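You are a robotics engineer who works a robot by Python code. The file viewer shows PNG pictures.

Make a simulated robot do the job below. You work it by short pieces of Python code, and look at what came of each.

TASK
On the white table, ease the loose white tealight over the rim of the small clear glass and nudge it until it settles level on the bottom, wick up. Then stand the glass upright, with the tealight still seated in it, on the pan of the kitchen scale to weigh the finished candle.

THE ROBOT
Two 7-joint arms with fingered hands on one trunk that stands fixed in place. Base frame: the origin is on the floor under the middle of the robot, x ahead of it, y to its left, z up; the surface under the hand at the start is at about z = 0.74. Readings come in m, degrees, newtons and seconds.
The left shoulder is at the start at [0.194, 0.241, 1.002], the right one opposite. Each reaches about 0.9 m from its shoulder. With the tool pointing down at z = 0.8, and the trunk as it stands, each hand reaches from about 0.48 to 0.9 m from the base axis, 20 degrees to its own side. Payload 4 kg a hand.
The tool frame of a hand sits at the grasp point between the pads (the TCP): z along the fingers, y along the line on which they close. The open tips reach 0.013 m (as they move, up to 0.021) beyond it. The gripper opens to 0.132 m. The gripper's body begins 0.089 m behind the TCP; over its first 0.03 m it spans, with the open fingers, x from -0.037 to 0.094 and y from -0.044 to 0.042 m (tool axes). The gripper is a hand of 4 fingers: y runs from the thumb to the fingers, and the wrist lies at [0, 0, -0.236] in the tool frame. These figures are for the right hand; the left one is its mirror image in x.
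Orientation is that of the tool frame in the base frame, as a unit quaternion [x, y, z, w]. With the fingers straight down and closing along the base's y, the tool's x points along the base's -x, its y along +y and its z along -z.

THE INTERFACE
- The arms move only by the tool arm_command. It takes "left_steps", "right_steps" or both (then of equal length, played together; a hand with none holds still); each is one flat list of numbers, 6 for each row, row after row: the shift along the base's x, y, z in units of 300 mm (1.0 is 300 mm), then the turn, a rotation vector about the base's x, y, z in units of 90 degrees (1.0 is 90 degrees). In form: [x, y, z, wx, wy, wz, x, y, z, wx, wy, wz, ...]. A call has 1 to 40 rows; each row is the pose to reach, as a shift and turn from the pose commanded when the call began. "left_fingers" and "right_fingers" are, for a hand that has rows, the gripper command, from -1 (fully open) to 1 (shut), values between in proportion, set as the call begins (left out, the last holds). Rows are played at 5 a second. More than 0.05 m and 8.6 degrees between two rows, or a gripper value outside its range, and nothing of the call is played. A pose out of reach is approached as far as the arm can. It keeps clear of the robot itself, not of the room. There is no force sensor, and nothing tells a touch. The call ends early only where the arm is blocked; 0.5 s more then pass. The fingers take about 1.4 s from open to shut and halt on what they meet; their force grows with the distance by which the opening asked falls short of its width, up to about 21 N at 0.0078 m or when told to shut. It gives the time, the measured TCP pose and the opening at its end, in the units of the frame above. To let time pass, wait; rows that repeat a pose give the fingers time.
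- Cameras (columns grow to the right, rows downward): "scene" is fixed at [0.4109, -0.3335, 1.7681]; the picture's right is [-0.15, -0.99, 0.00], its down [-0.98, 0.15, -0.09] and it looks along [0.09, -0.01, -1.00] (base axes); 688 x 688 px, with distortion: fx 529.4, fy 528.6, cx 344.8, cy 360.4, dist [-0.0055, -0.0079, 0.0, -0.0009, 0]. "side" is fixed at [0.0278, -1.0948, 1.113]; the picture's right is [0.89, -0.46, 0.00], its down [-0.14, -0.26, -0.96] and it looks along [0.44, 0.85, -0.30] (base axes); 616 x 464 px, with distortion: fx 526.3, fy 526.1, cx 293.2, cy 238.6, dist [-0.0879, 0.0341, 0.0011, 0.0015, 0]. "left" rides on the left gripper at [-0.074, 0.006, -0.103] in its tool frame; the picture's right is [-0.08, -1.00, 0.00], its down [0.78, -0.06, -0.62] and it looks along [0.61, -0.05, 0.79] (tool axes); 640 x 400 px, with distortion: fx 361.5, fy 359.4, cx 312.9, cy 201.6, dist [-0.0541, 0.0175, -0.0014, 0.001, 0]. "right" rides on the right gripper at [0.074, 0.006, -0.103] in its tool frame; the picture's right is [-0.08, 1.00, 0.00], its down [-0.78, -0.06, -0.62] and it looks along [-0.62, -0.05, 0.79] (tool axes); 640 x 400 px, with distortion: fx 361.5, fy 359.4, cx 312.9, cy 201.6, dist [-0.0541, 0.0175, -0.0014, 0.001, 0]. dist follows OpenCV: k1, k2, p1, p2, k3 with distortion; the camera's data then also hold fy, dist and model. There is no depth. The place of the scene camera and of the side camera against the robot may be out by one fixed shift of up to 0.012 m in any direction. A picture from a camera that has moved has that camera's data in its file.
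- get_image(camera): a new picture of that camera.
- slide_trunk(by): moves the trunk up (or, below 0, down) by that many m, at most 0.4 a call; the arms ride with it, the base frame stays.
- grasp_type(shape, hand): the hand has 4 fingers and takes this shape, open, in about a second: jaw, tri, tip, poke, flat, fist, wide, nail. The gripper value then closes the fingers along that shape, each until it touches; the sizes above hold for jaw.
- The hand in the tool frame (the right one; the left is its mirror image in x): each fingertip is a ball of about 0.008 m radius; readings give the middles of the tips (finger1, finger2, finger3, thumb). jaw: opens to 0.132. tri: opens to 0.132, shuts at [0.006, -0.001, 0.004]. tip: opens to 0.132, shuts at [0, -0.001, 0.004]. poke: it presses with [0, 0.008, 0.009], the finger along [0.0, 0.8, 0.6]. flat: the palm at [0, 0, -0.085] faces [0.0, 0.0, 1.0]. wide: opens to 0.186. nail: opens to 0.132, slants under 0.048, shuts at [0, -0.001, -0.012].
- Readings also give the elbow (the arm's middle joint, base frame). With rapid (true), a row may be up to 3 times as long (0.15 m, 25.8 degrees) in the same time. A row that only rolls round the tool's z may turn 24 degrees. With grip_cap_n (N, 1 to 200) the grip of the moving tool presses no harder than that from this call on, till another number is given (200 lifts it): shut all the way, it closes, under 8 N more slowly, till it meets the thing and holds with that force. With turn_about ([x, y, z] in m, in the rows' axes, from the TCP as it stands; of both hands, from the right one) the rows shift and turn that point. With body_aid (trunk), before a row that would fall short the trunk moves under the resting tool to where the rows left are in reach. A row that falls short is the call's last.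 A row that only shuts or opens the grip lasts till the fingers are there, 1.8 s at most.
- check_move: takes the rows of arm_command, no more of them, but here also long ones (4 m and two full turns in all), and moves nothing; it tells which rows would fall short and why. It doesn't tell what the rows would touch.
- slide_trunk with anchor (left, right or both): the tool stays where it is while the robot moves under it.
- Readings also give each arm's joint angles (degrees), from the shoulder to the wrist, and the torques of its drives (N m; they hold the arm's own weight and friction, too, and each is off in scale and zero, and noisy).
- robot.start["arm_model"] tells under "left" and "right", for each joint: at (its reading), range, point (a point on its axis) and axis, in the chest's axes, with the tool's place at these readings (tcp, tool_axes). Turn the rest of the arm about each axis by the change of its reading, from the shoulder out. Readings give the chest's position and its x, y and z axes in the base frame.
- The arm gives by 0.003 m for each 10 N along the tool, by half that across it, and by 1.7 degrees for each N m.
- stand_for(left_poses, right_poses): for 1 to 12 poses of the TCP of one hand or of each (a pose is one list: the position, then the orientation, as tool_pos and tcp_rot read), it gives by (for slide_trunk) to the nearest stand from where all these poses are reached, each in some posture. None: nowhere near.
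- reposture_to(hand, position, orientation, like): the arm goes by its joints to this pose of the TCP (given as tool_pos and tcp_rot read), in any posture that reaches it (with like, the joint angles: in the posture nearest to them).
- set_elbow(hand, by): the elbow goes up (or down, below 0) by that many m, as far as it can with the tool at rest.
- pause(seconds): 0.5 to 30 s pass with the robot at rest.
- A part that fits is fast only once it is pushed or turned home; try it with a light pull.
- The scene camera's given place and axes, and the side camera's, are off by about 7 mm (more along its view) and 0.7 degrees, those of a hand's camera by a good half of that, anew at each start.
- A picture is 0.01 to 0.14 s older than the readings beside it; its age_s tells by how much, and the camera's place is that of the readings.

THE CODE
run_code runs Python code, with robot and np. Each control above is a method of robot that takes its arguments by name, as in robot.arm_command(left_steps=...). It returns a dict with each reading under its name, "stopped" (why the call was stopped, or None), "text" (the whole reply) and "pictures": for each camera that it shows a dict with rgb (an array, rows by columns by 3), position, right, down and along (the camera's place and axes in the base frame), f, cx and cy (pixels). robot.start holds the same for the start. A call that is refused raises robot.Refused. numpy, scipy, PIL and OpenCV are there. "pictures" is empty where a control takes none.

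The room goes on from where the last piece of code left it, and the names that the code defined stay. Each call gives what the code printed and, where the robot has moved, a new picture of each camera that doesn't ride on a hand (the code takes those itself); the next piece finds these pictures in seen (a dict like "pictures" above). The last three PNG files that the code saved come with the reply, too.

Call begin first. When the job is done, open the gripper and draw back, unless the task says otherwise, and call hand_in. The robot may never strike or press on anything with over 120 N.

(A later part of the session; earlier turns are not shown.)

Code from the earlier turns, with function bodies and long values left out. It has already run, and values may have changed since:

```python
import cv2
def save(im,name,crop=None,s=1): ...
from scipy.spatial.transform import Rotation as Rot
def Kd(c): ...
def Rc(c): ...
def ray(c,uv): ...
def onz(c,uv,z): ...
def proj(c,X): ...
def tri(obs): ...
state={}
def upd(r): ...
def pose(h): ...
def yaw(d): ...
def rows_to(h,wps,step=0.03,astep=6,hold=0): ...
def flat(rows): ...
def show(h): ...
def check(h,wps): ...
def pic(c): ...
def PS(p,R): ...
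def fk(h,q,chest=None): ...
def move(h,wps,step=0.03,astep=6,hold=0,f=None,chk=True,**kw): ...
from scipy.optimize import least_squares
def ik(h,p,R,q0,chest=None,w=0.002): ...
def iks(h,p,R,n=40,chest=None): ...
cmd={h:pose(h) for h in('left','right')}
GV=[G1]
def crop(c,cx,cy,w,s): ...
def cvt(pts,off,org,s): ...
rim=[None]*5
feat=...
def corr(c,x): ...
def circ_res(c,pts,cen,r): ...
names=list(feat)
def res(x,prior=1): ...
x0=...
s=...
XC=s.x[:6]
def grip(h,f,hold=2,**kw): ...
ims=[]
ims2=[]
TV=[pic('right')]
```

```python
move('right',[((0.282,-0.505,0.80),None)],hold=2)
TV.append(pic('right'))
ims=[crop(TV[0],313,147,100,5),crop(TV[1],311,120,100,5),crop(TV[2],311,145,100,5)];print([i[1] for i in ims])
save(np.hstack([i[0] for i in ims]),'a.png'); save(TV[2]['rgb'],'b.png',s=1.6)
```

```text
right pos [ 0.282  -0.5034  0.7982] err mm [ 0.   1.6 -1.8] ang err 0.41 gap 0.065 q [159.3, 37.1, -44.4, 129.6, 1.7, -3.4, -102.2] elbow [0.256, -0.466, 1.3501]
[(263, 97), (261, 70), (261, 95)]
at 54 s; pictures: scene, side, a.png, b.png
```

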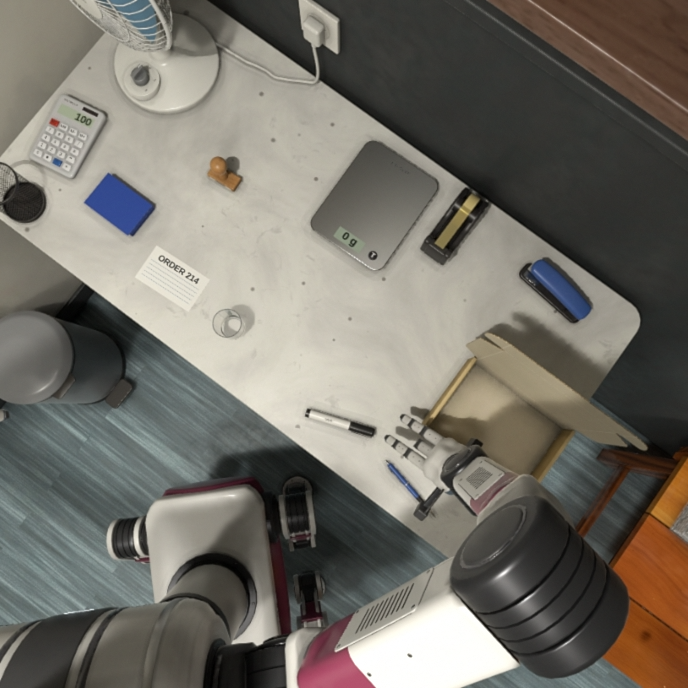

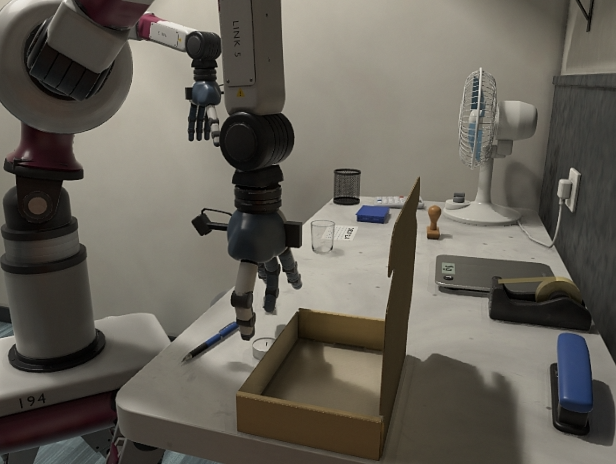

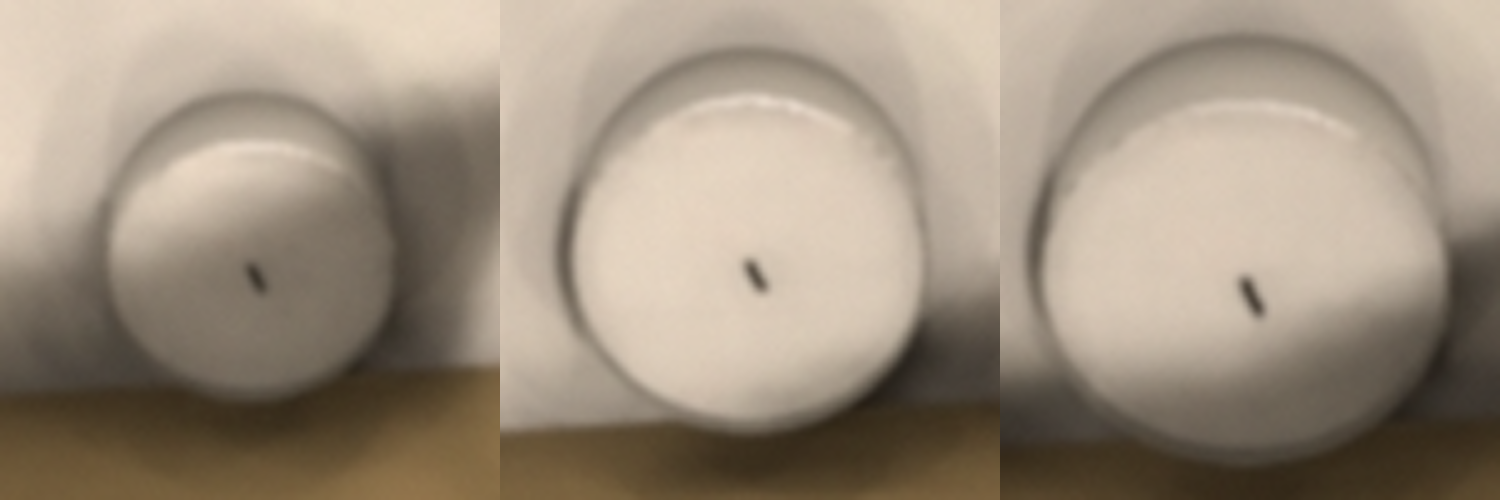

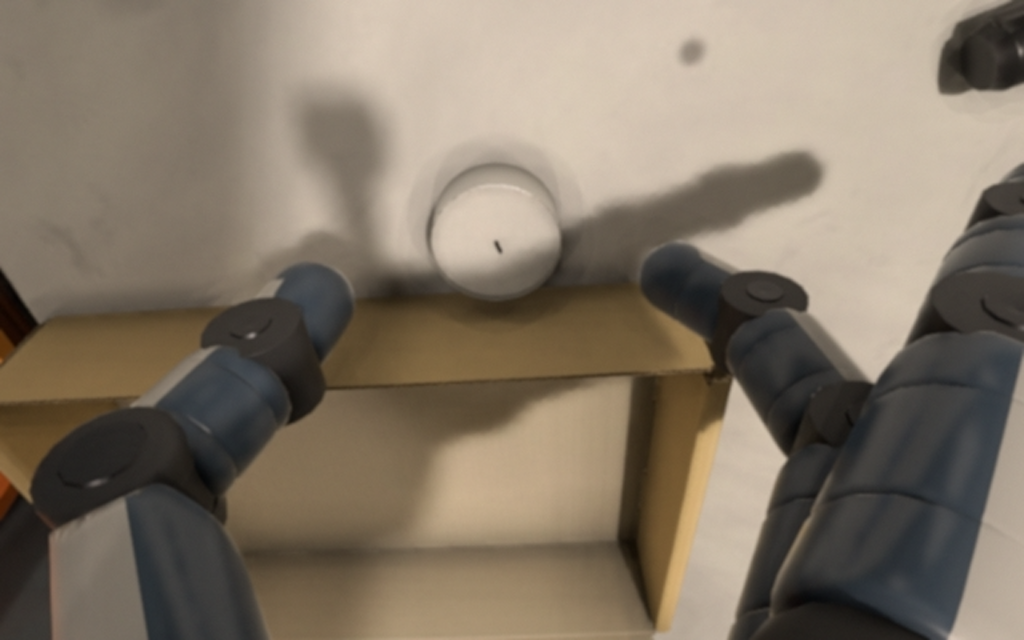

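```python
top=[cvt([(108,262),(393,262),(255,141),(252,403),(160,372),(350,365),(330,160),(180,160)],(0,0),(263,97),5),
     cvt([(572,262),(923,268),(750,94),(750,434),(640,395),(870,385),(850,125),(660,117)],(500,0),(261,70),5),
     cvt([(1042,275),(1448,280),(1245,100),(1245,465),(1120,425),(1380,418),(1355,130),(1140,127)],(1000,0),(261,95),5)]
bot=[cvt([(250,94),(180,112),(320,112)],(0,0),(263,97),5),cvt([(748,50),(660,74),(835,74)],(500,0),(261,70),5),cvt([(1243,37),(1150,60),(1340,62)],(1000,0),(261,95),5)]
for xc in(np.zeros(6),XC):
    cs=[corr(c,xc) for c in TV]
    def res(x):
        o=[]
        for i in range(3): o+=circ_res(cs[i],top[i],x[:3],x[3])+circ_res(cs[i],bot[i],np.r_[x[:2],x[4]],x[3])
        return o
    s=least_squares(res,[0.285,-0.51,0.76,0.019,0.743],x_scale=0.001); print(s.x,np.sqrt(np.mean(s.fun**2)))
    print('dot',tri([(cs[0],(598/1.5,101/1.5)),(cs[1],(625/1.5,26/1.5)),(cs[2],(692/1.6,51/1.6))]))
    print('wall top',onz(cs[2],(500/1.6,380/1.6),0.79),'wall bottom',onz(cs[2],(400/1.6,295/1.6),0.743),onz(cs[2],(620/1.6,285/1.6),0.743),'marker',onz(cs[2],(945/1.6,80/1.6),0.75))
def tipsw(h):
    p,R=pose(h); return p+R.apply(np.array(state[h+'_fingertips']))
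def draw_ball(im,c,X,r,s,col,org=(0,0)):
    v=X-np.array(c['position']); d=np.linalg.norm(v); v/=d; a=np.cross(v,[0,0,1.]);a/=np.linalg.norm(a);b=np.cross(v,a)
    t=np.linspace(0,2*np.pi,40); pts=proj(c,X+r*(np.outer(np.cos(t),a)+np.outer(np.sin(t),b)))
    for u in pts: cv2.circle(im,tuple(np.round((u-org+0.5)*s-0.5).astype(int)),1,col,-1)
def draw_circ(im,c,cen,r,s,col,org=(0,0)):
    t=np.linspace(0,2*np.pi,60); pts=proj(c,np.array(cen)+r*np.c_[np.cos(t),np.sin(t),0*t])
    for u in pts: cv2.circle(im,tuple(np.round((u-org+0.5)*s-0.5).astype(int)),1,col,-1)
im=cv2.resize(TV[2]['rgb'][110:260,140:490],None,fx=4,fy=4,interpolation=cv2.INTER_CUBIC)
for i in(1,3):
    draw_ball(im,TV[2],tipsw('right')[i],0.008,4,(255,0,0),(140,110)); draw_ball(im,corr(TV[2],XC),tipsw('right')[i],0.008,4,(0,255,0),(140,110))
save(im,'a.png'); print(state['right_fingertips'])
```

```text
[ 0.2893 -0.5146  0.7534  0.0196  0.7388] 0.9354822251127612
dot (array([ 0.2974, -0.4412,  0.734 ]), [array([ 0.4, -0.3]), array([-1.5, -0.3]), array([1.1, 0.8])])
wall top [ 0.3036 -0.53    0.79  ] wall bottom [ 0.2807 -0.5559  0.743 ] [ 0.3344 -0.5041  0.743 ] marker [ 0.346  -0.4022  0.75  ]
[ 0.2898 -0.5128  0.7539  0.0196  0.7394] 0.8601005568015738
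dot (array([ 0.297 , -0.4395,  0.7356]), [array([ 0.5, -0.3]), array([-1.4, -0.5]), array([0.9, 1. ])])
wall top [ 0.3046 -0.5282  0.79  ] wall bottom [ 0.2816 -0.5545  0.743 ] [ 0.335  -0.5022  0.743 ] marker [ 0.3458 -0.4003  0.75  ]
[[0.0233, 0.1014, -0.0092], [-0.0004, 0.04, 0.0063], [-0.0228, 0.1003, -0.0097], [0.0, -0.0422, 0.0038]]
at 54 s; pictures: a.png
```

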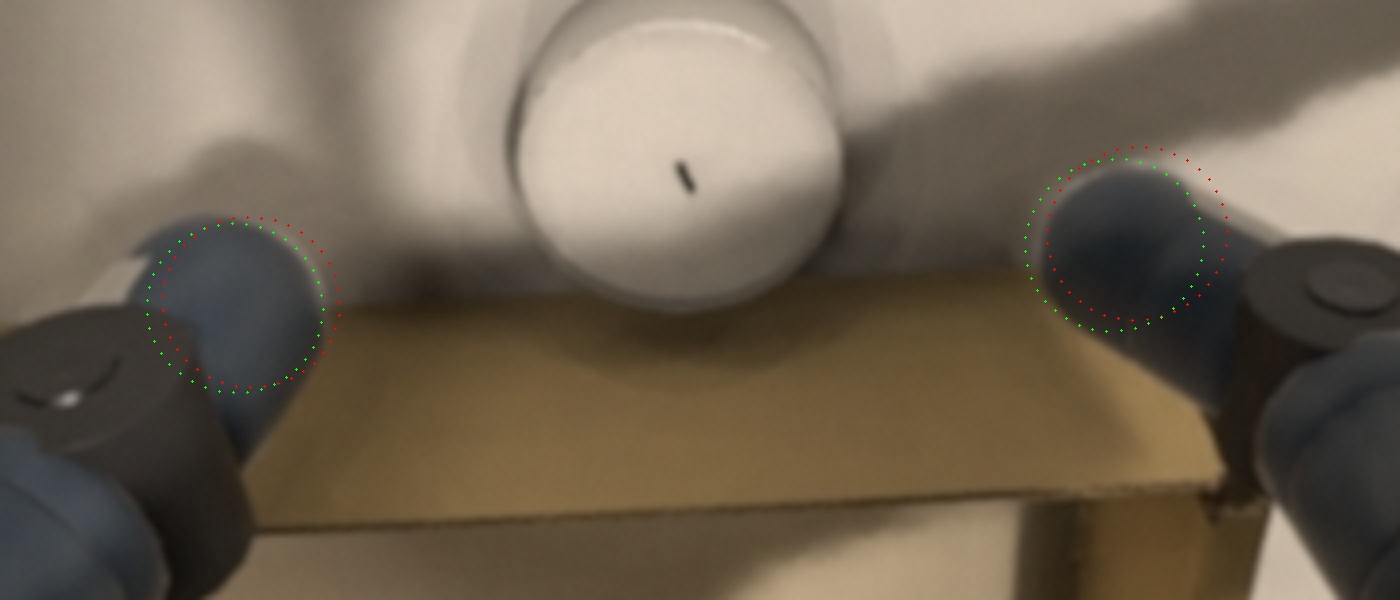

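```python
move('right',[((0.282,-0.505,0.83),None),((0.255,-0.50,0.83),yaw(5))],hold=2); TV.append(pic('right'))
move('right',[((0.275,-0.47,0.83),yaw(-85))],hold=2); TV.append(pic('right'))
ims=[]
for c in TV[3:]:
    u=proj(corr(c,XC),(0.2895,-0.513,0.752))[0]; ims.append(crop(c,u[0],u[1],100,6))
print([i[1] for i in ims])
save(np.hstack([i[0] for i in ims]),'a.png'); save(np.vstack([TV[3]['rgb'],TV[4]['rgb']]),'b.png',s=1.5)
```

```text
right pos [ 0.256  -0.4985  0.8273] err mm [ 1.   1.5 -2.7] ang err 0.4 gap 0.065 q [168.2, 35.1, -51.5, 135.1, -22.5, -3.9, -132.0] elbow [0.2215, -0.4581, 1.3779]
right pos [ 0.2737 -0.4685  0.8281] err mm [-1.3  1.5 -1.9] ang err 0.25 gap 0.065 q [162.9, 30.7, -44.7, 137.3, 21.9, -2.3, -79.3] elbow [0.2572, -0.4338, 1.3795]
[(239, 109), (284, 124)]
at 60 s; pictures: scene, side, a.png, b.png
```

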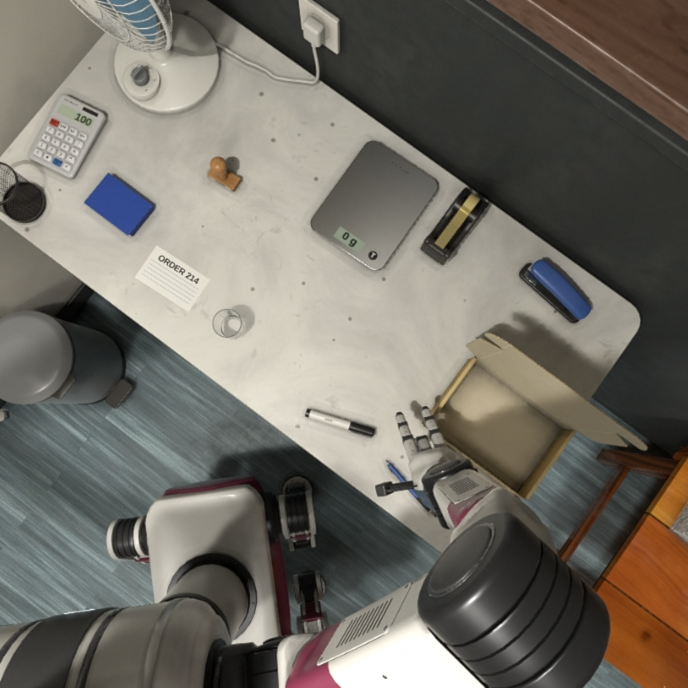

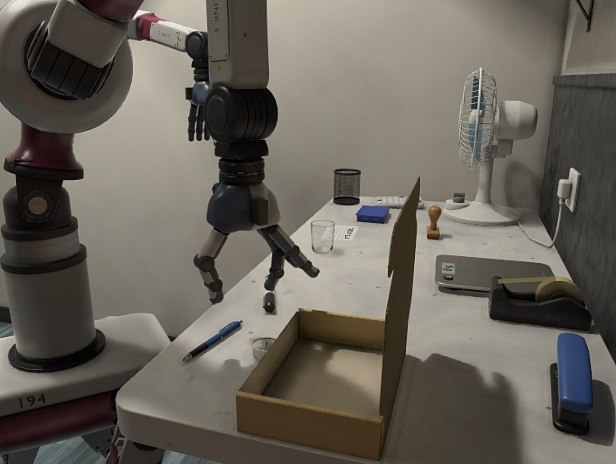

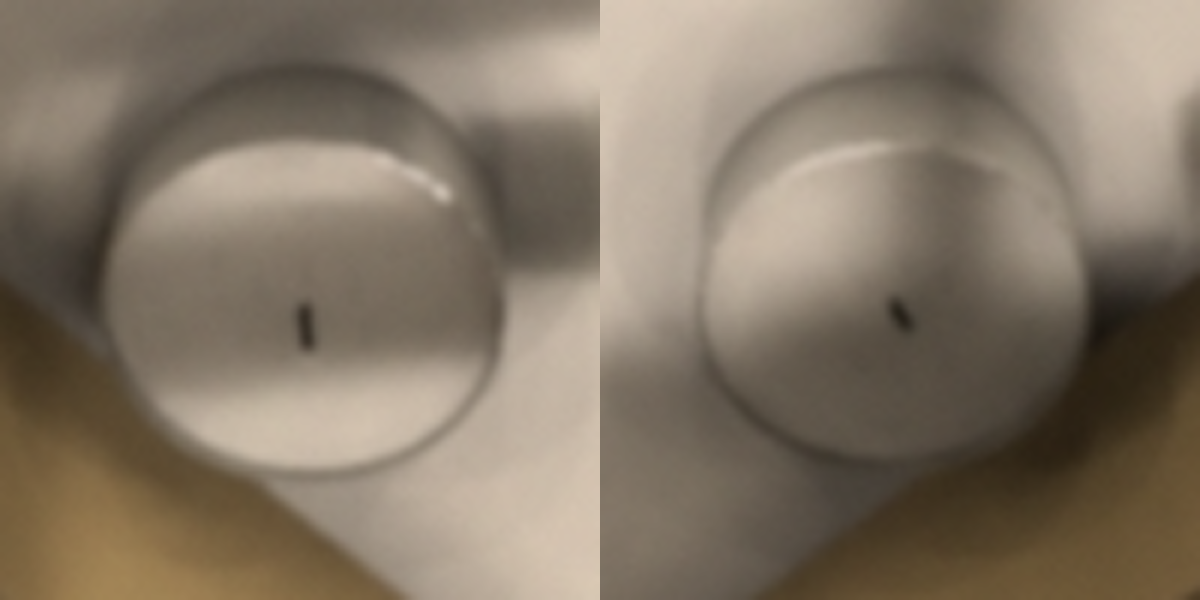

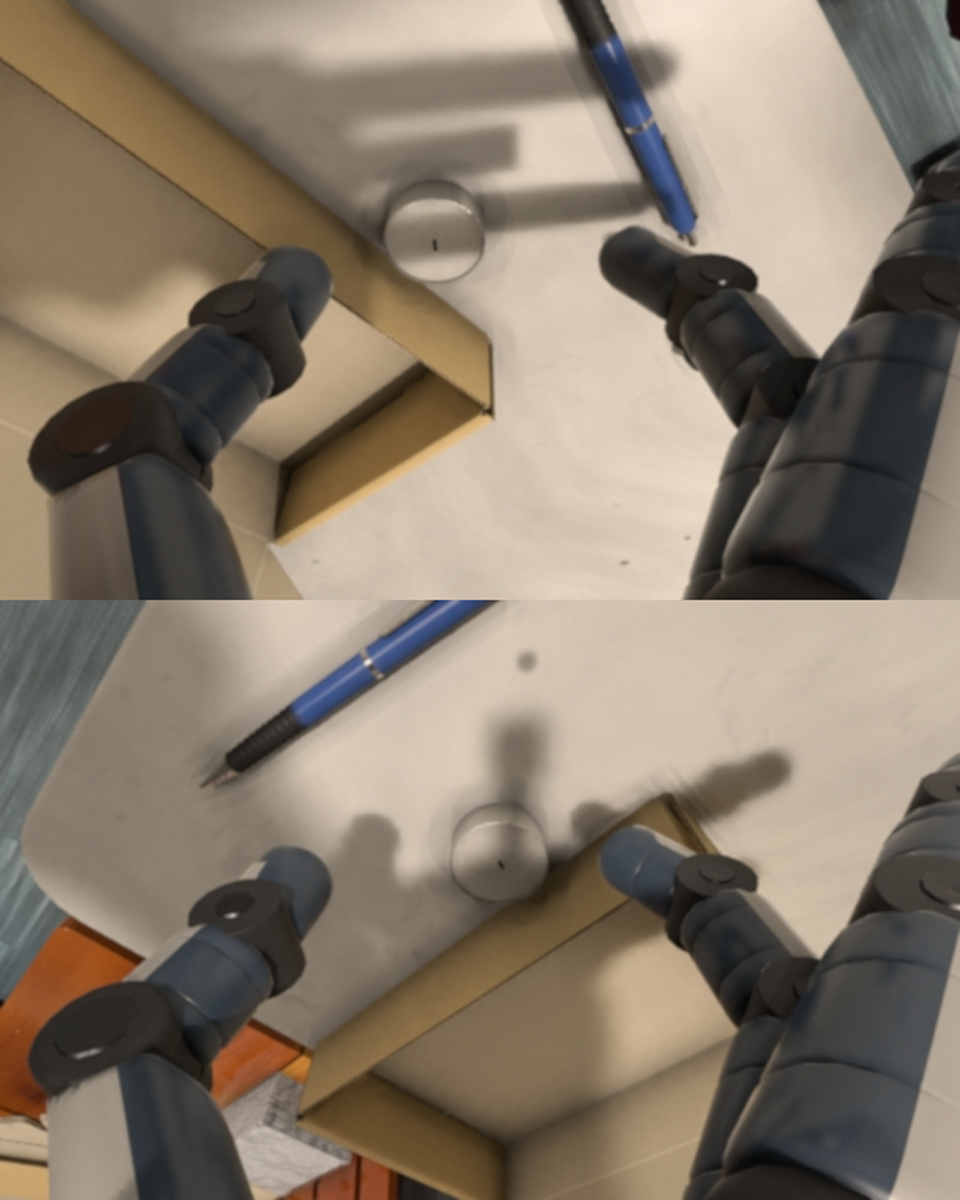

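```python
top+= [cvt([(103,305),(500,305),(305,139),(305,476),(448,192),(200,160),(440,432),(180,440)],(0,0),(239,109),6),
       cvt([(703,295),(1090,300),(900,141),(890,464),(800,163),(760,415),(1040,405),(1020,175)],(600,0),(284,124),6)]
bot+= [cvt([(310,66),(220,90),(400,88)],(0,0),(239,109),6),cvt([(900,68),(800,94),(990,92)],(600,0),(284,124),6)]
featT={'d':{0:(598/1.5,101/1.5),1:(625/1.5,26/1.5),2:(692/1.6,51/1.6),4:(527/1.5,61/1.5)}}
ftips=[]
def res(x):
    xc=x[:6]; g=x[6:10]; tz=x[10]; t=x[11:15]; F=x[15:29].reshape(7,2); dp=x[29:].reshape(10,6); out=[]
    cs=[corr(c,xc+d) for c,d in zip(GV+TV,dp)]
    for i in range(5): out+=circ_res(cs[i],rim[i],g[:3],g[3])
    for j,k in enumerate(names):
        for i,uv in feat[k].items(): out+=list((proj(cs[i],np.r_[F[j],tz])[0]-uv)*0.6)
    for i,uv in featT['d'].items(): out+=list((proj(cs[5+i],np.r_[F[6],tz])[0]-uv))
    for i in range(5): out+=circ_res(cs[5+i],top[i],t[:3],t[3])+circ_res(cs[5+i],bot[i],np.r_[t[:2],tz],t[3])
    return np.r_[np.array(out)/0.5,xc[:3]/0.0025,xc[3:]/0.005,(dp[:,:3]/0.0004).ravel(),(dp[:,3:]/0.002).ravel()]
x0=np.r_[XC,0.5855,-0.156,0.806,0.0258,0.742,0.2895,-0.513,0.756,0.019,np.concatenate([tri([(GV[i],uv) for i,uv in feat[k].items()])[0][:2] for k in names]),0.297,-0.44,np.zeros(60)]
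s=least_squares(res,x0,x_scale=0.001,loss='soft_l1'); print(s.x[:6],'glass',s.x[6:10],'table',s.x[10],'tea',s.x[11:15],np.sqrt(np.mean(s.fun**2)))
print(np.sqrt(np.diag(np.linalg.inv(s.jac.T@s.jac)))[:15]*1000)
XC2=s.x[:6]; BA=s.x.copy()
```

```text
[ 0.0015 -0.0001 -0.0002  0.002   0.0012 -0.0002] glass [ 0.5855 -0.1558  0.8052  0.0257] table 0.7415097296599751 tea [ 0.2889 -0.5119  0.756   0.0191] 0.7995443677149838
[0.7469 1.7449 2.0851 3.0542 3.4562 3.8878 0.4855 0.4932 2.7775 0.2016
 3.1167 0.5527 0.5808 3.0366 0.1934]
at 60 s; pictures: none, as the robot has not moved
```

```python
TL=np.array([0.2889,-0.5119])
move('right',[((0.285,-0.507,0.82),yaw(-45))],hold=1,f=0.12)
move('right',[((TL[0],TL[1],0.80),None),((TL[0],TL[1],0.775),None)],step=0.008,hold=2)
def tea_overlay(c,cen,name,s=2.5):
    im=cv2.resize(c['rgb'],None,fx=s,fy=s,interpolation=cv2.INTER_CUBIC); cc=corr(c,XC2)
    draw_circ(im,cc,cen,0.019,s,(255,0,0))
    for i in(1,3): draw_ball(im,cc,tipsw('right')[i],0.008,s,(0,255,0))
    save(im,name)
c=pic('right'); tea_overlay(c,(*TL,0.756),'a.png',2)
save(pic('side')['rgb'],'b.png',(210,270,320,380),8)
```

```text
right pos [ 0.2852 -0.5055  0.8186] err mm [ 0.2  1.5 -1.4] ang err 0.42 gap 0.0577 q [162.4, 34.7, -45.9, 129.8, -0.7, -6.8, -99.5] elbow [0.2471, -0.457, 1.3644]
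right pos [ 0.289  -0.5117  0.7744] err mm [ 0.1  0.2 -0.6] ang err 0.51 gap 0.0577 q [154.8, 40.5, -41.3, 125.8, -1.4, -2.5, -98.8] elbow [0.2654, -0.4805, 1.3252]
at 64 s; pictures: scene, side, a.png, b.png
```

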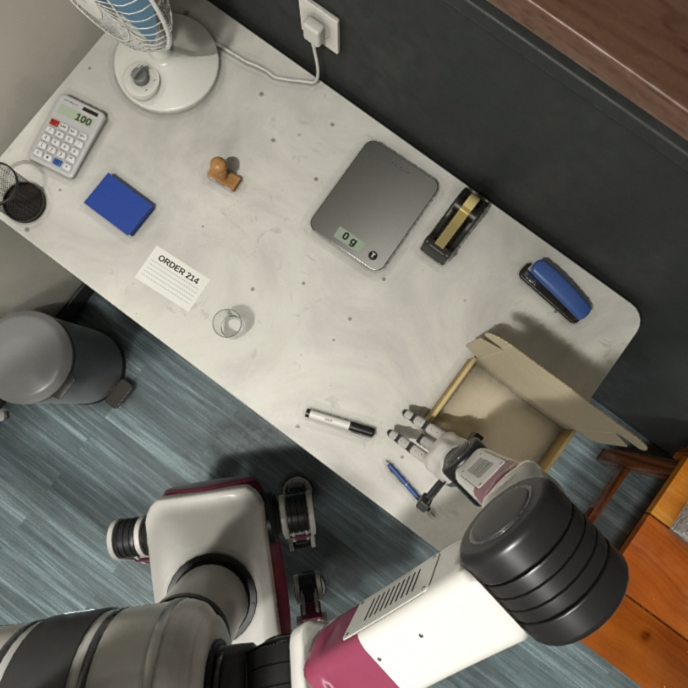

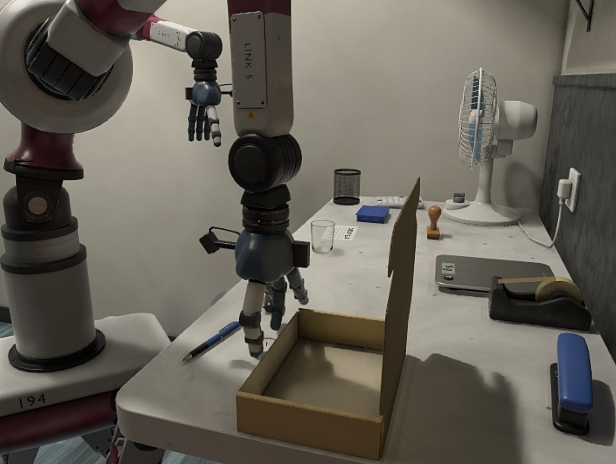

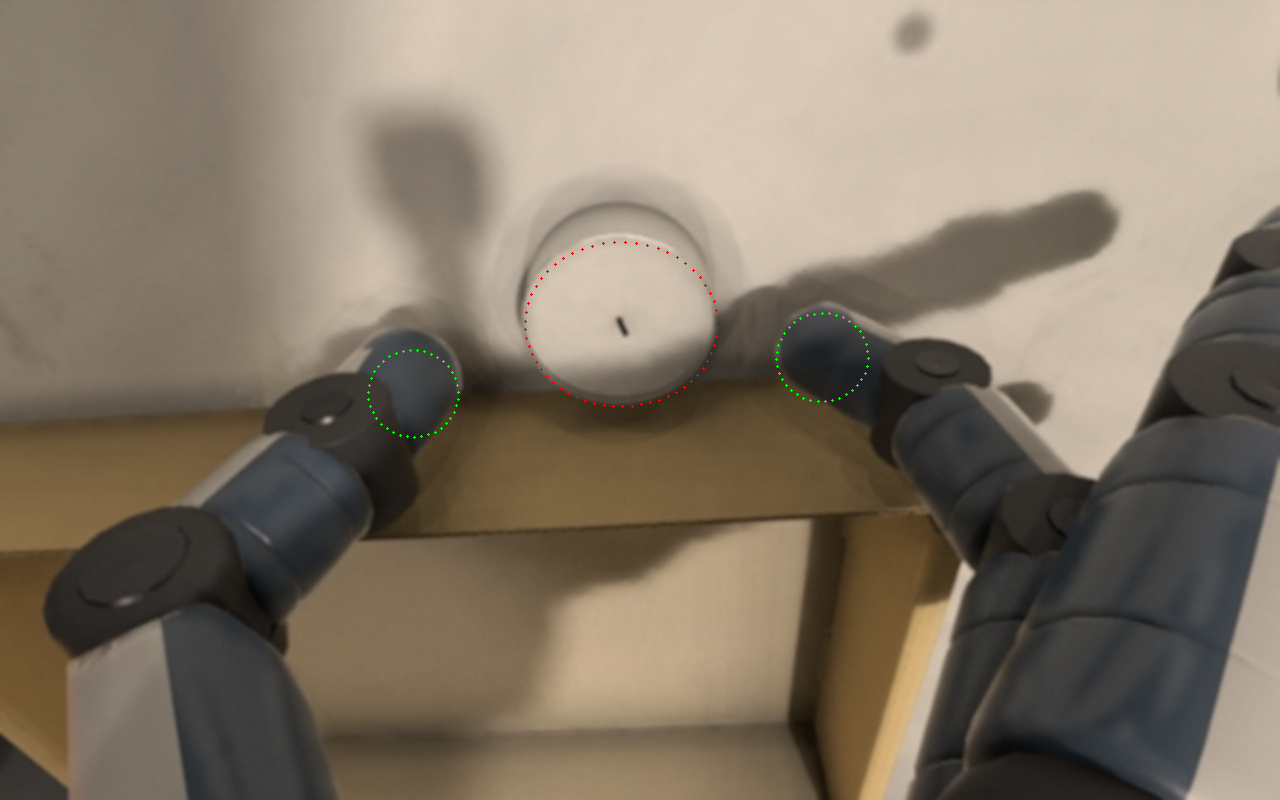

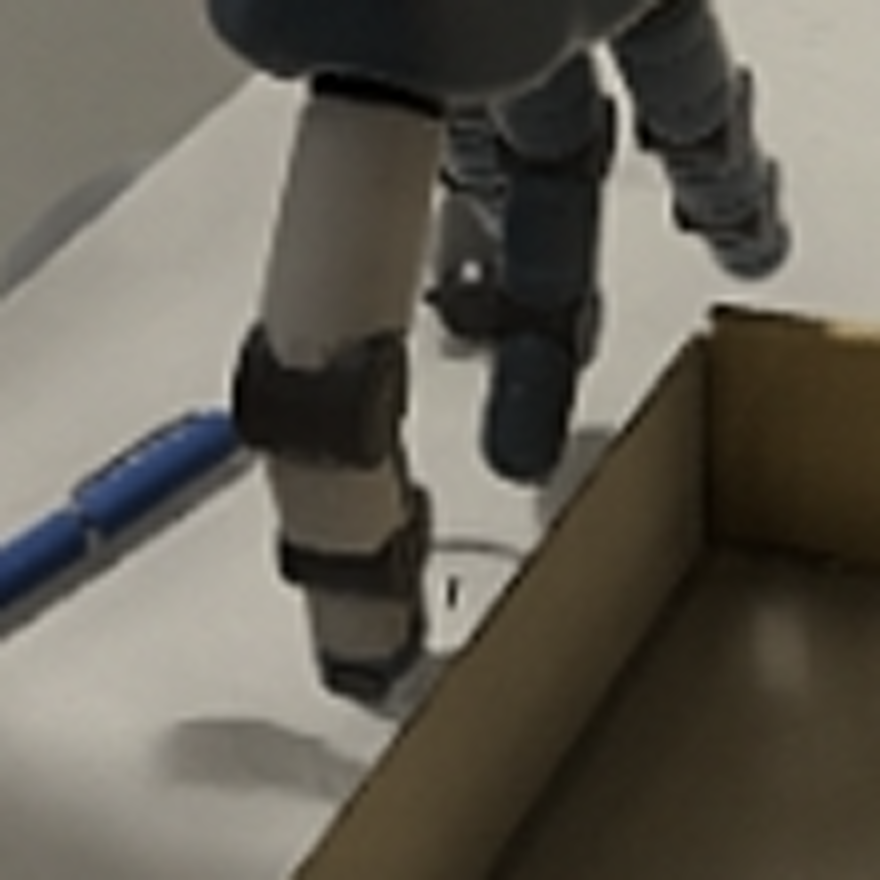

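```python
move('right',[((TL[0],TL[1],0.7585),None)],step=0.005,hold=2)
c=pic('right'); tea_overlay(c,(*TL,0.7565),'a.png',2)
save(pic('side')['rgb'],'b.png',(210,280,320,390),8); print(tipsw('right'))
```

```text
right pos [ 0.2875 -0.513   0.7567] err mm [-1.4 -1.1 -1.8] ang err 0.51 gap 0.0577 q [151.6, 42.5, -39.2, 124.4, -1.6, -0.7, -98.5] elbow [0.2719, -0.4863, 1.3088]
[[ 0.3431 -0.4255  0.7688]
 [ 0.3129 -0.4873  0.7524]
 [ 0.3746 -0.4583  0.7663]
 [ 0.2607 -0.5406  0.7547]]
at 65 s; pictures: scene, side, a.png, b.png
```

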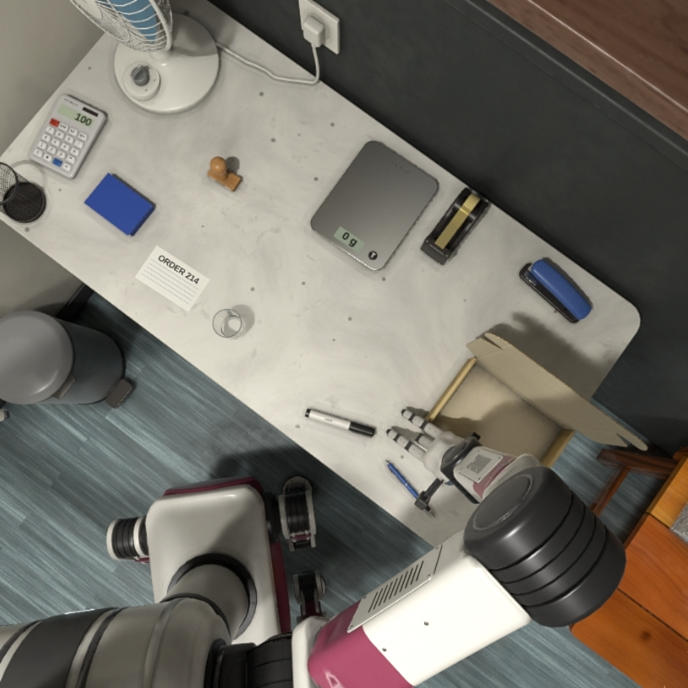

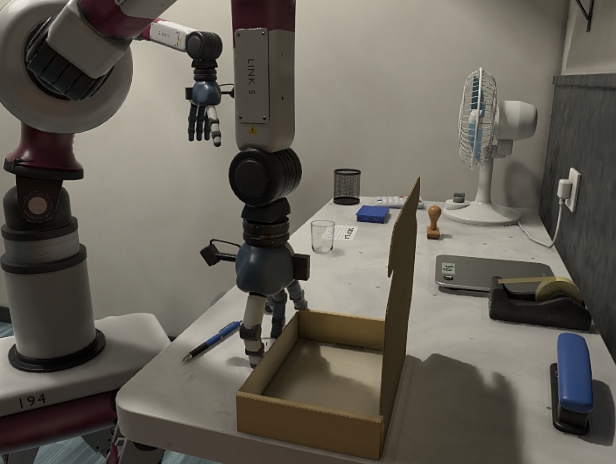

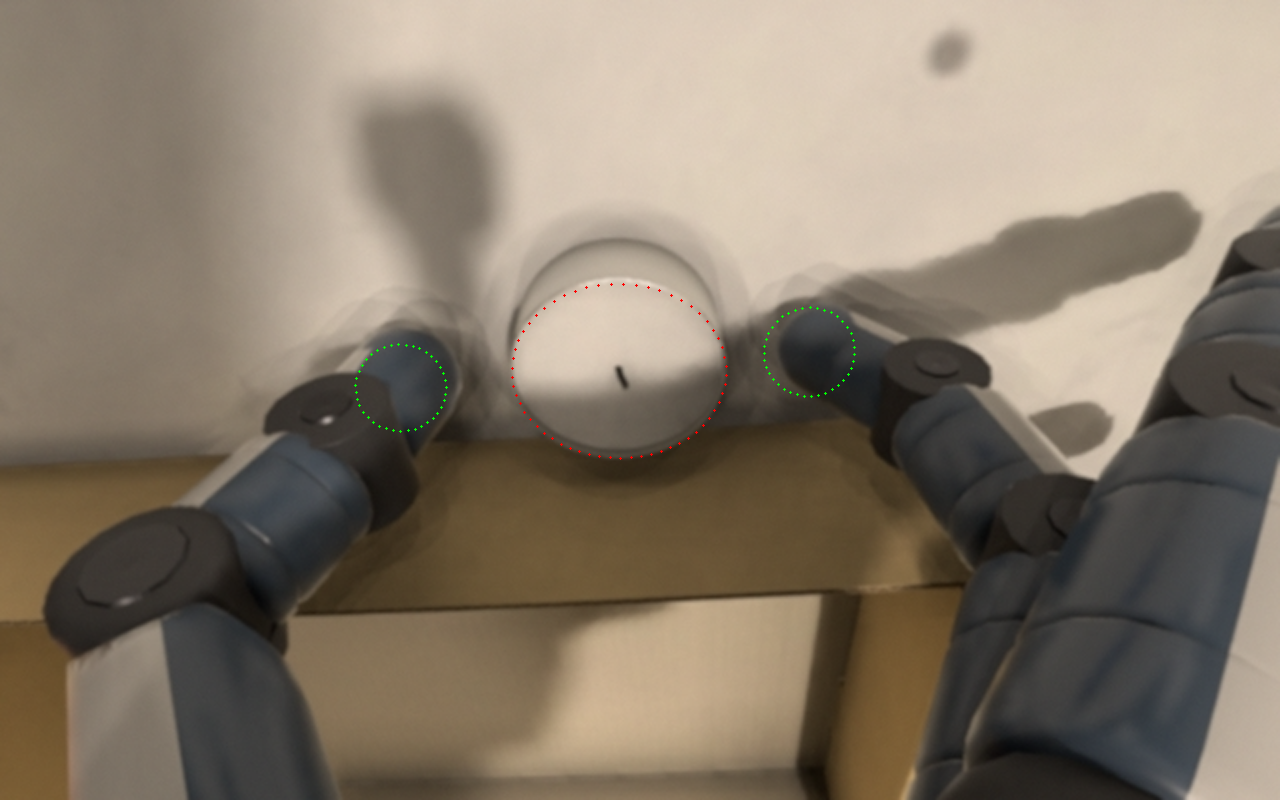

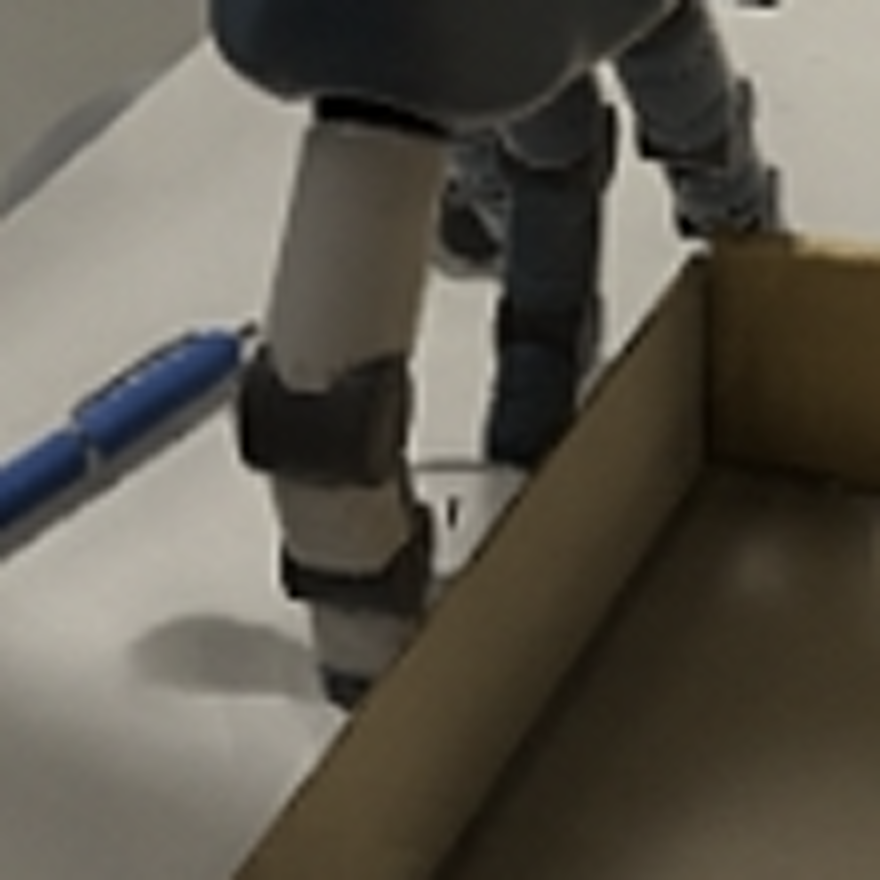

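```python
Rt=yaw(-45)
p=cmd['right'][0]+Rt.apply([0.0017,0.0008,0.0007])
move('right',[(p,None)],hold=3,f=0.31)
c=pic('right'); save(c['rgb'],'a.png',(190,100,430,260),5); print(tipsw('right'),state['right_fingertips'])
```

```text
right pos [ 0.2876 -0.5085  0.7546] err mm [-0.7  1.6 -3.2] ang err 0.51 gap 0.0439 q [151.3, 42.5, -39.0, 124.7, -1.6, -0.3, -98.4] elbow [0.2731, -0.4866, 1.3118]
[[ 0.3416 -0.4231  0.7627]
 [ 0.3084 -0.487   0.7494]
 [ 0.374  -0.4549  0.7628]
 [ 0.2649 -0.531   0.7509]] [[0.0223, 0.0986, -0.0078], [0.0005, 0.0299, 0.0052], [-0.0231, 0.099, -0.0083], [0.0001, -0.032, 0.0037]]
at 66 s; pictures: scene, side, a.png
```

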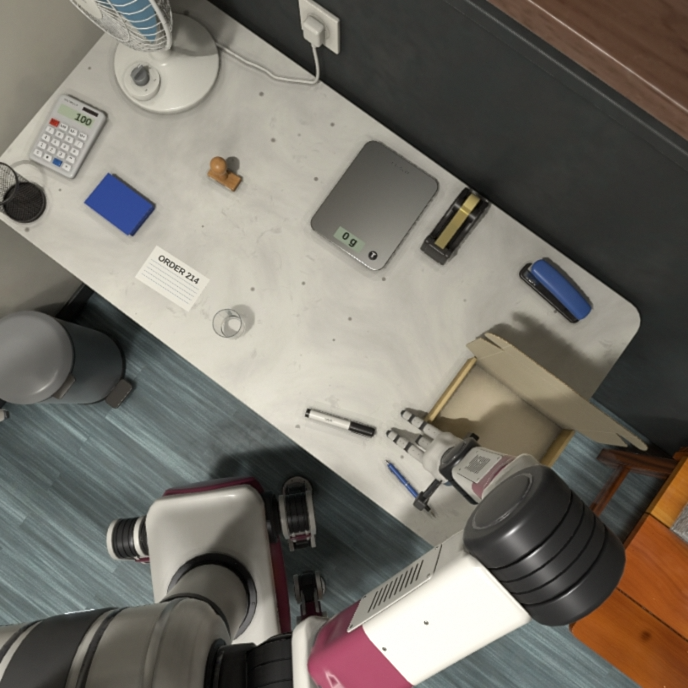

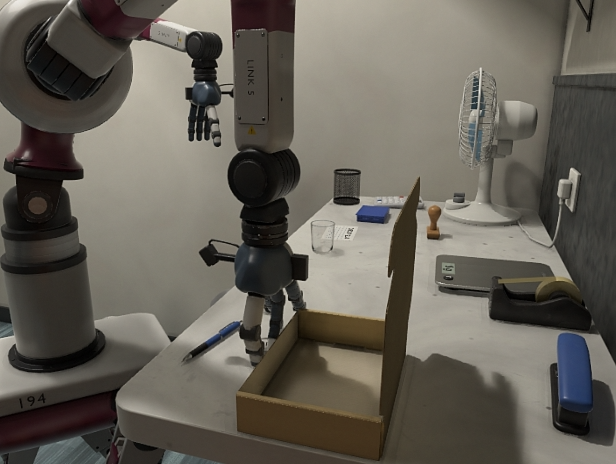

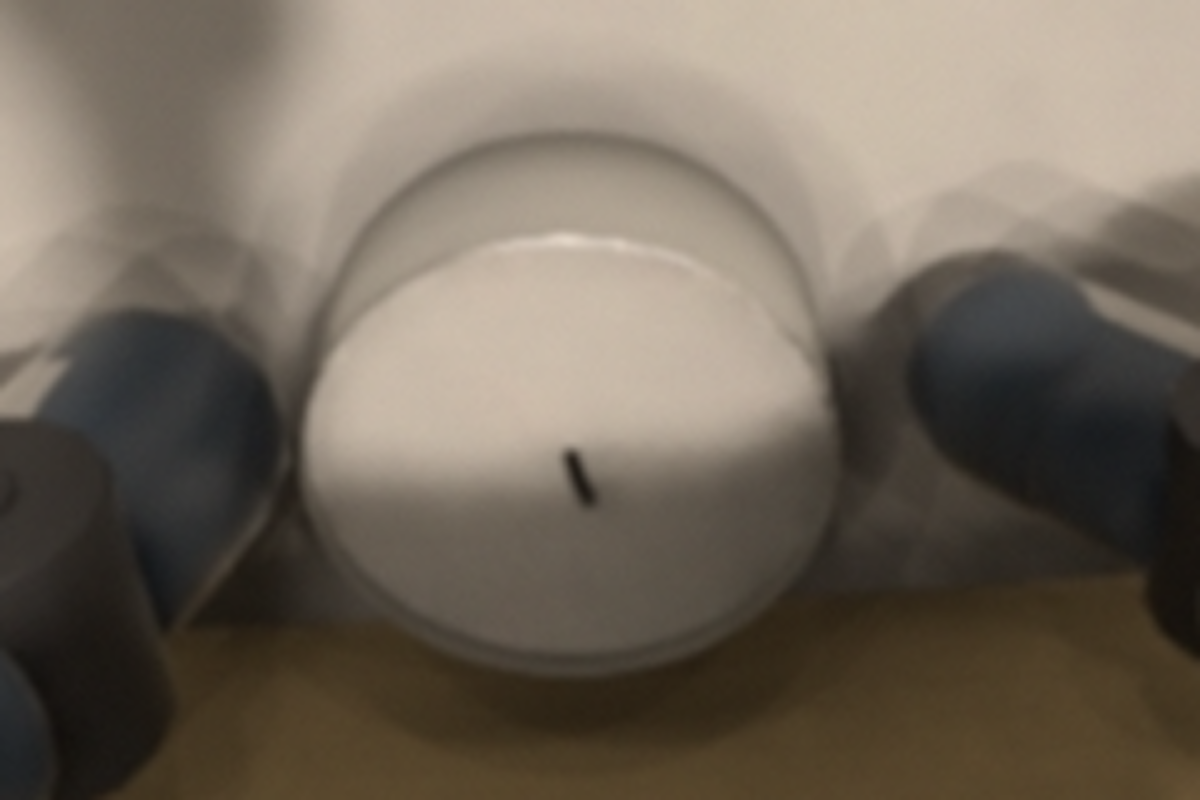

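```python
p=cmd['right'][0]+Rt.apply([-0.0008,-0.001,0.0])
move('right',[(p,None)],hold=2)
c0=pic('right')
grip('right',1.0,hold=5,grip_cap_n=3); show('right')
c1=pic('right')
move('right',[(p+[0,0,0.012],None)],step=0.004,hold=2)
c2=pic('right')
save(np.vstack([c['rgb'][110:250,190:430] for c in(c0,c1,c2)]),'a.png',s=3.2)
```

```text
right pos [ 0.2884 -0.51    0.7558] err mm [ 0.3  1.4 -2. ] ang err 0.51 gap 0.0439 q [151.4, 42.6, -39.1, 124.5, -1.7, -0.4, -98.5] elbow [0.2737, -0.4868, 1.311]
f 1.0 gap 0.0328 [[0.0228, 0.0918, -0.0032], [0.0004, 0.0253, 0.0059], [-0.0225, 0.094, -0.0045], [-0.0004, -0.0269, 0.0045]] None
right pos [ 0.2884 -0.5099  0.7559] err mm [ 0.3  1.5 -1.9] ang err 0.51 gap 0.0328 q [151.4, 42.6, -39.1, 124.5, -1.7, -0.4, -98.5] elbow [0.2737, -0.4868, 1.311]
right pos [ 0.2862 -0.5104  0.7679] err mm [-1.9  1.  -1.9] ang err 0.51 gap 0.0334 q [153.6, 41.2, -40.5, 125.6, -1.8, -1.5, -98.3] elbow [0.2685, -0.4833, 1.3192]
at 70 s; pictures: scene, side, a.png
```

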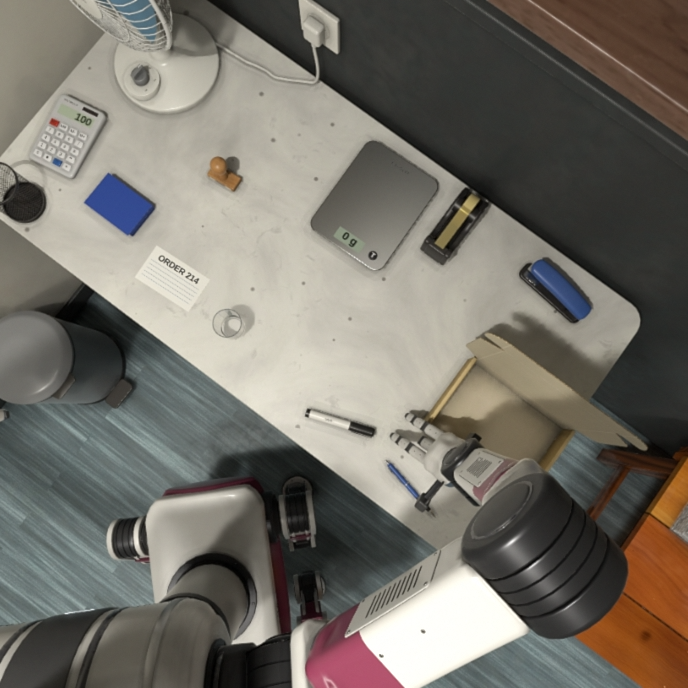

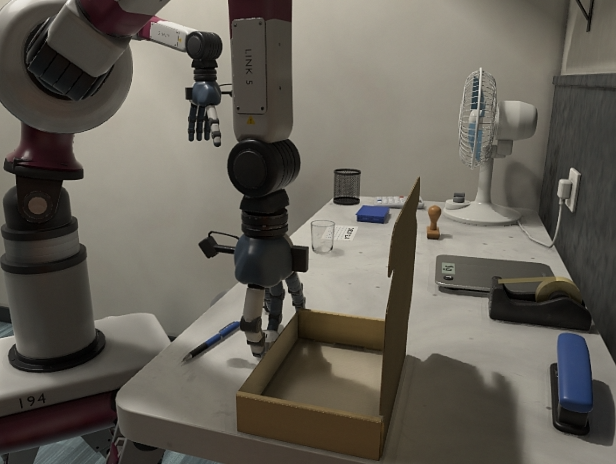

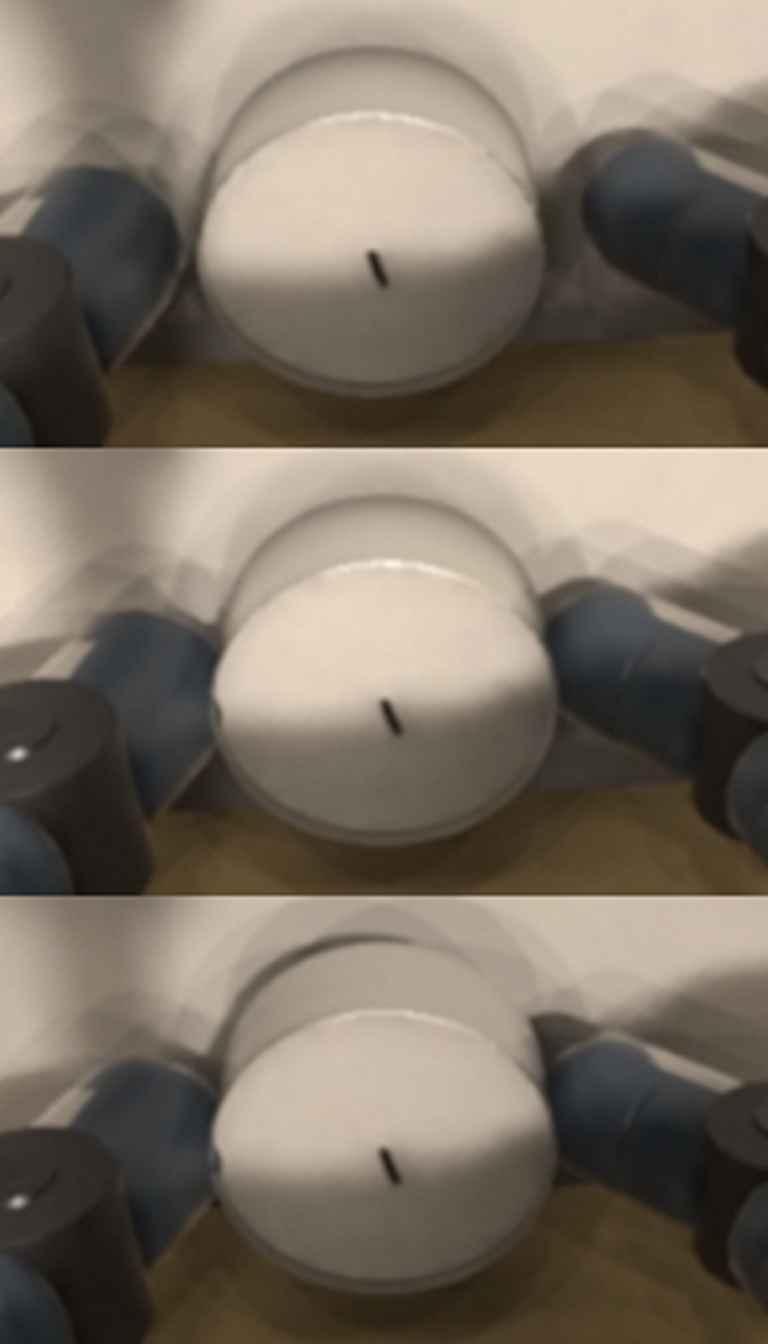

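```python
HOLD0=c2
move('right',[((0.284,-0.506,0.80),None),((0.28,-0.50,0.85),None)],step=0.01,hold=1)
c3=pic('right')
move('right',[((0.36,-0.40,0.87),None),((0.50,-0.25,0.87),None)],step=0.015,hold=2)
c4=pic('right')
save(np.vstack([c['rgb'][110:250,190:430] for c in(c2,c3,c4)]),'a.png',s=3.2)
d=pic('side'); u=proj(d,pose('right')[0])[0]; save(crop(d,u[0],u[1],90,10)[0],'b.png')
```

```text
right pos [ 0.2798 -0.4991  0.8476] err mm [-0.2  0.9 -2.4] ang err 0.57 gap 0.0334 q [167.7, 30.5, -48.6, 132.8, -2.8, -9.9, -97.5] elbow [0.2337, -0.436, 1.3914]
right pos [ 0.4991 -0.2488  0.8677] err mm [-0.9  1.2 -2.3] ang err 0.26 gap 0.0334 q [150.8, -7.6, -6.9, 116.2, 24.4, -25.8, -67.6] elbow [0.3447, -0.2, 1.379]
at 78 s; pictures: scene, side, a.png, b.png
```

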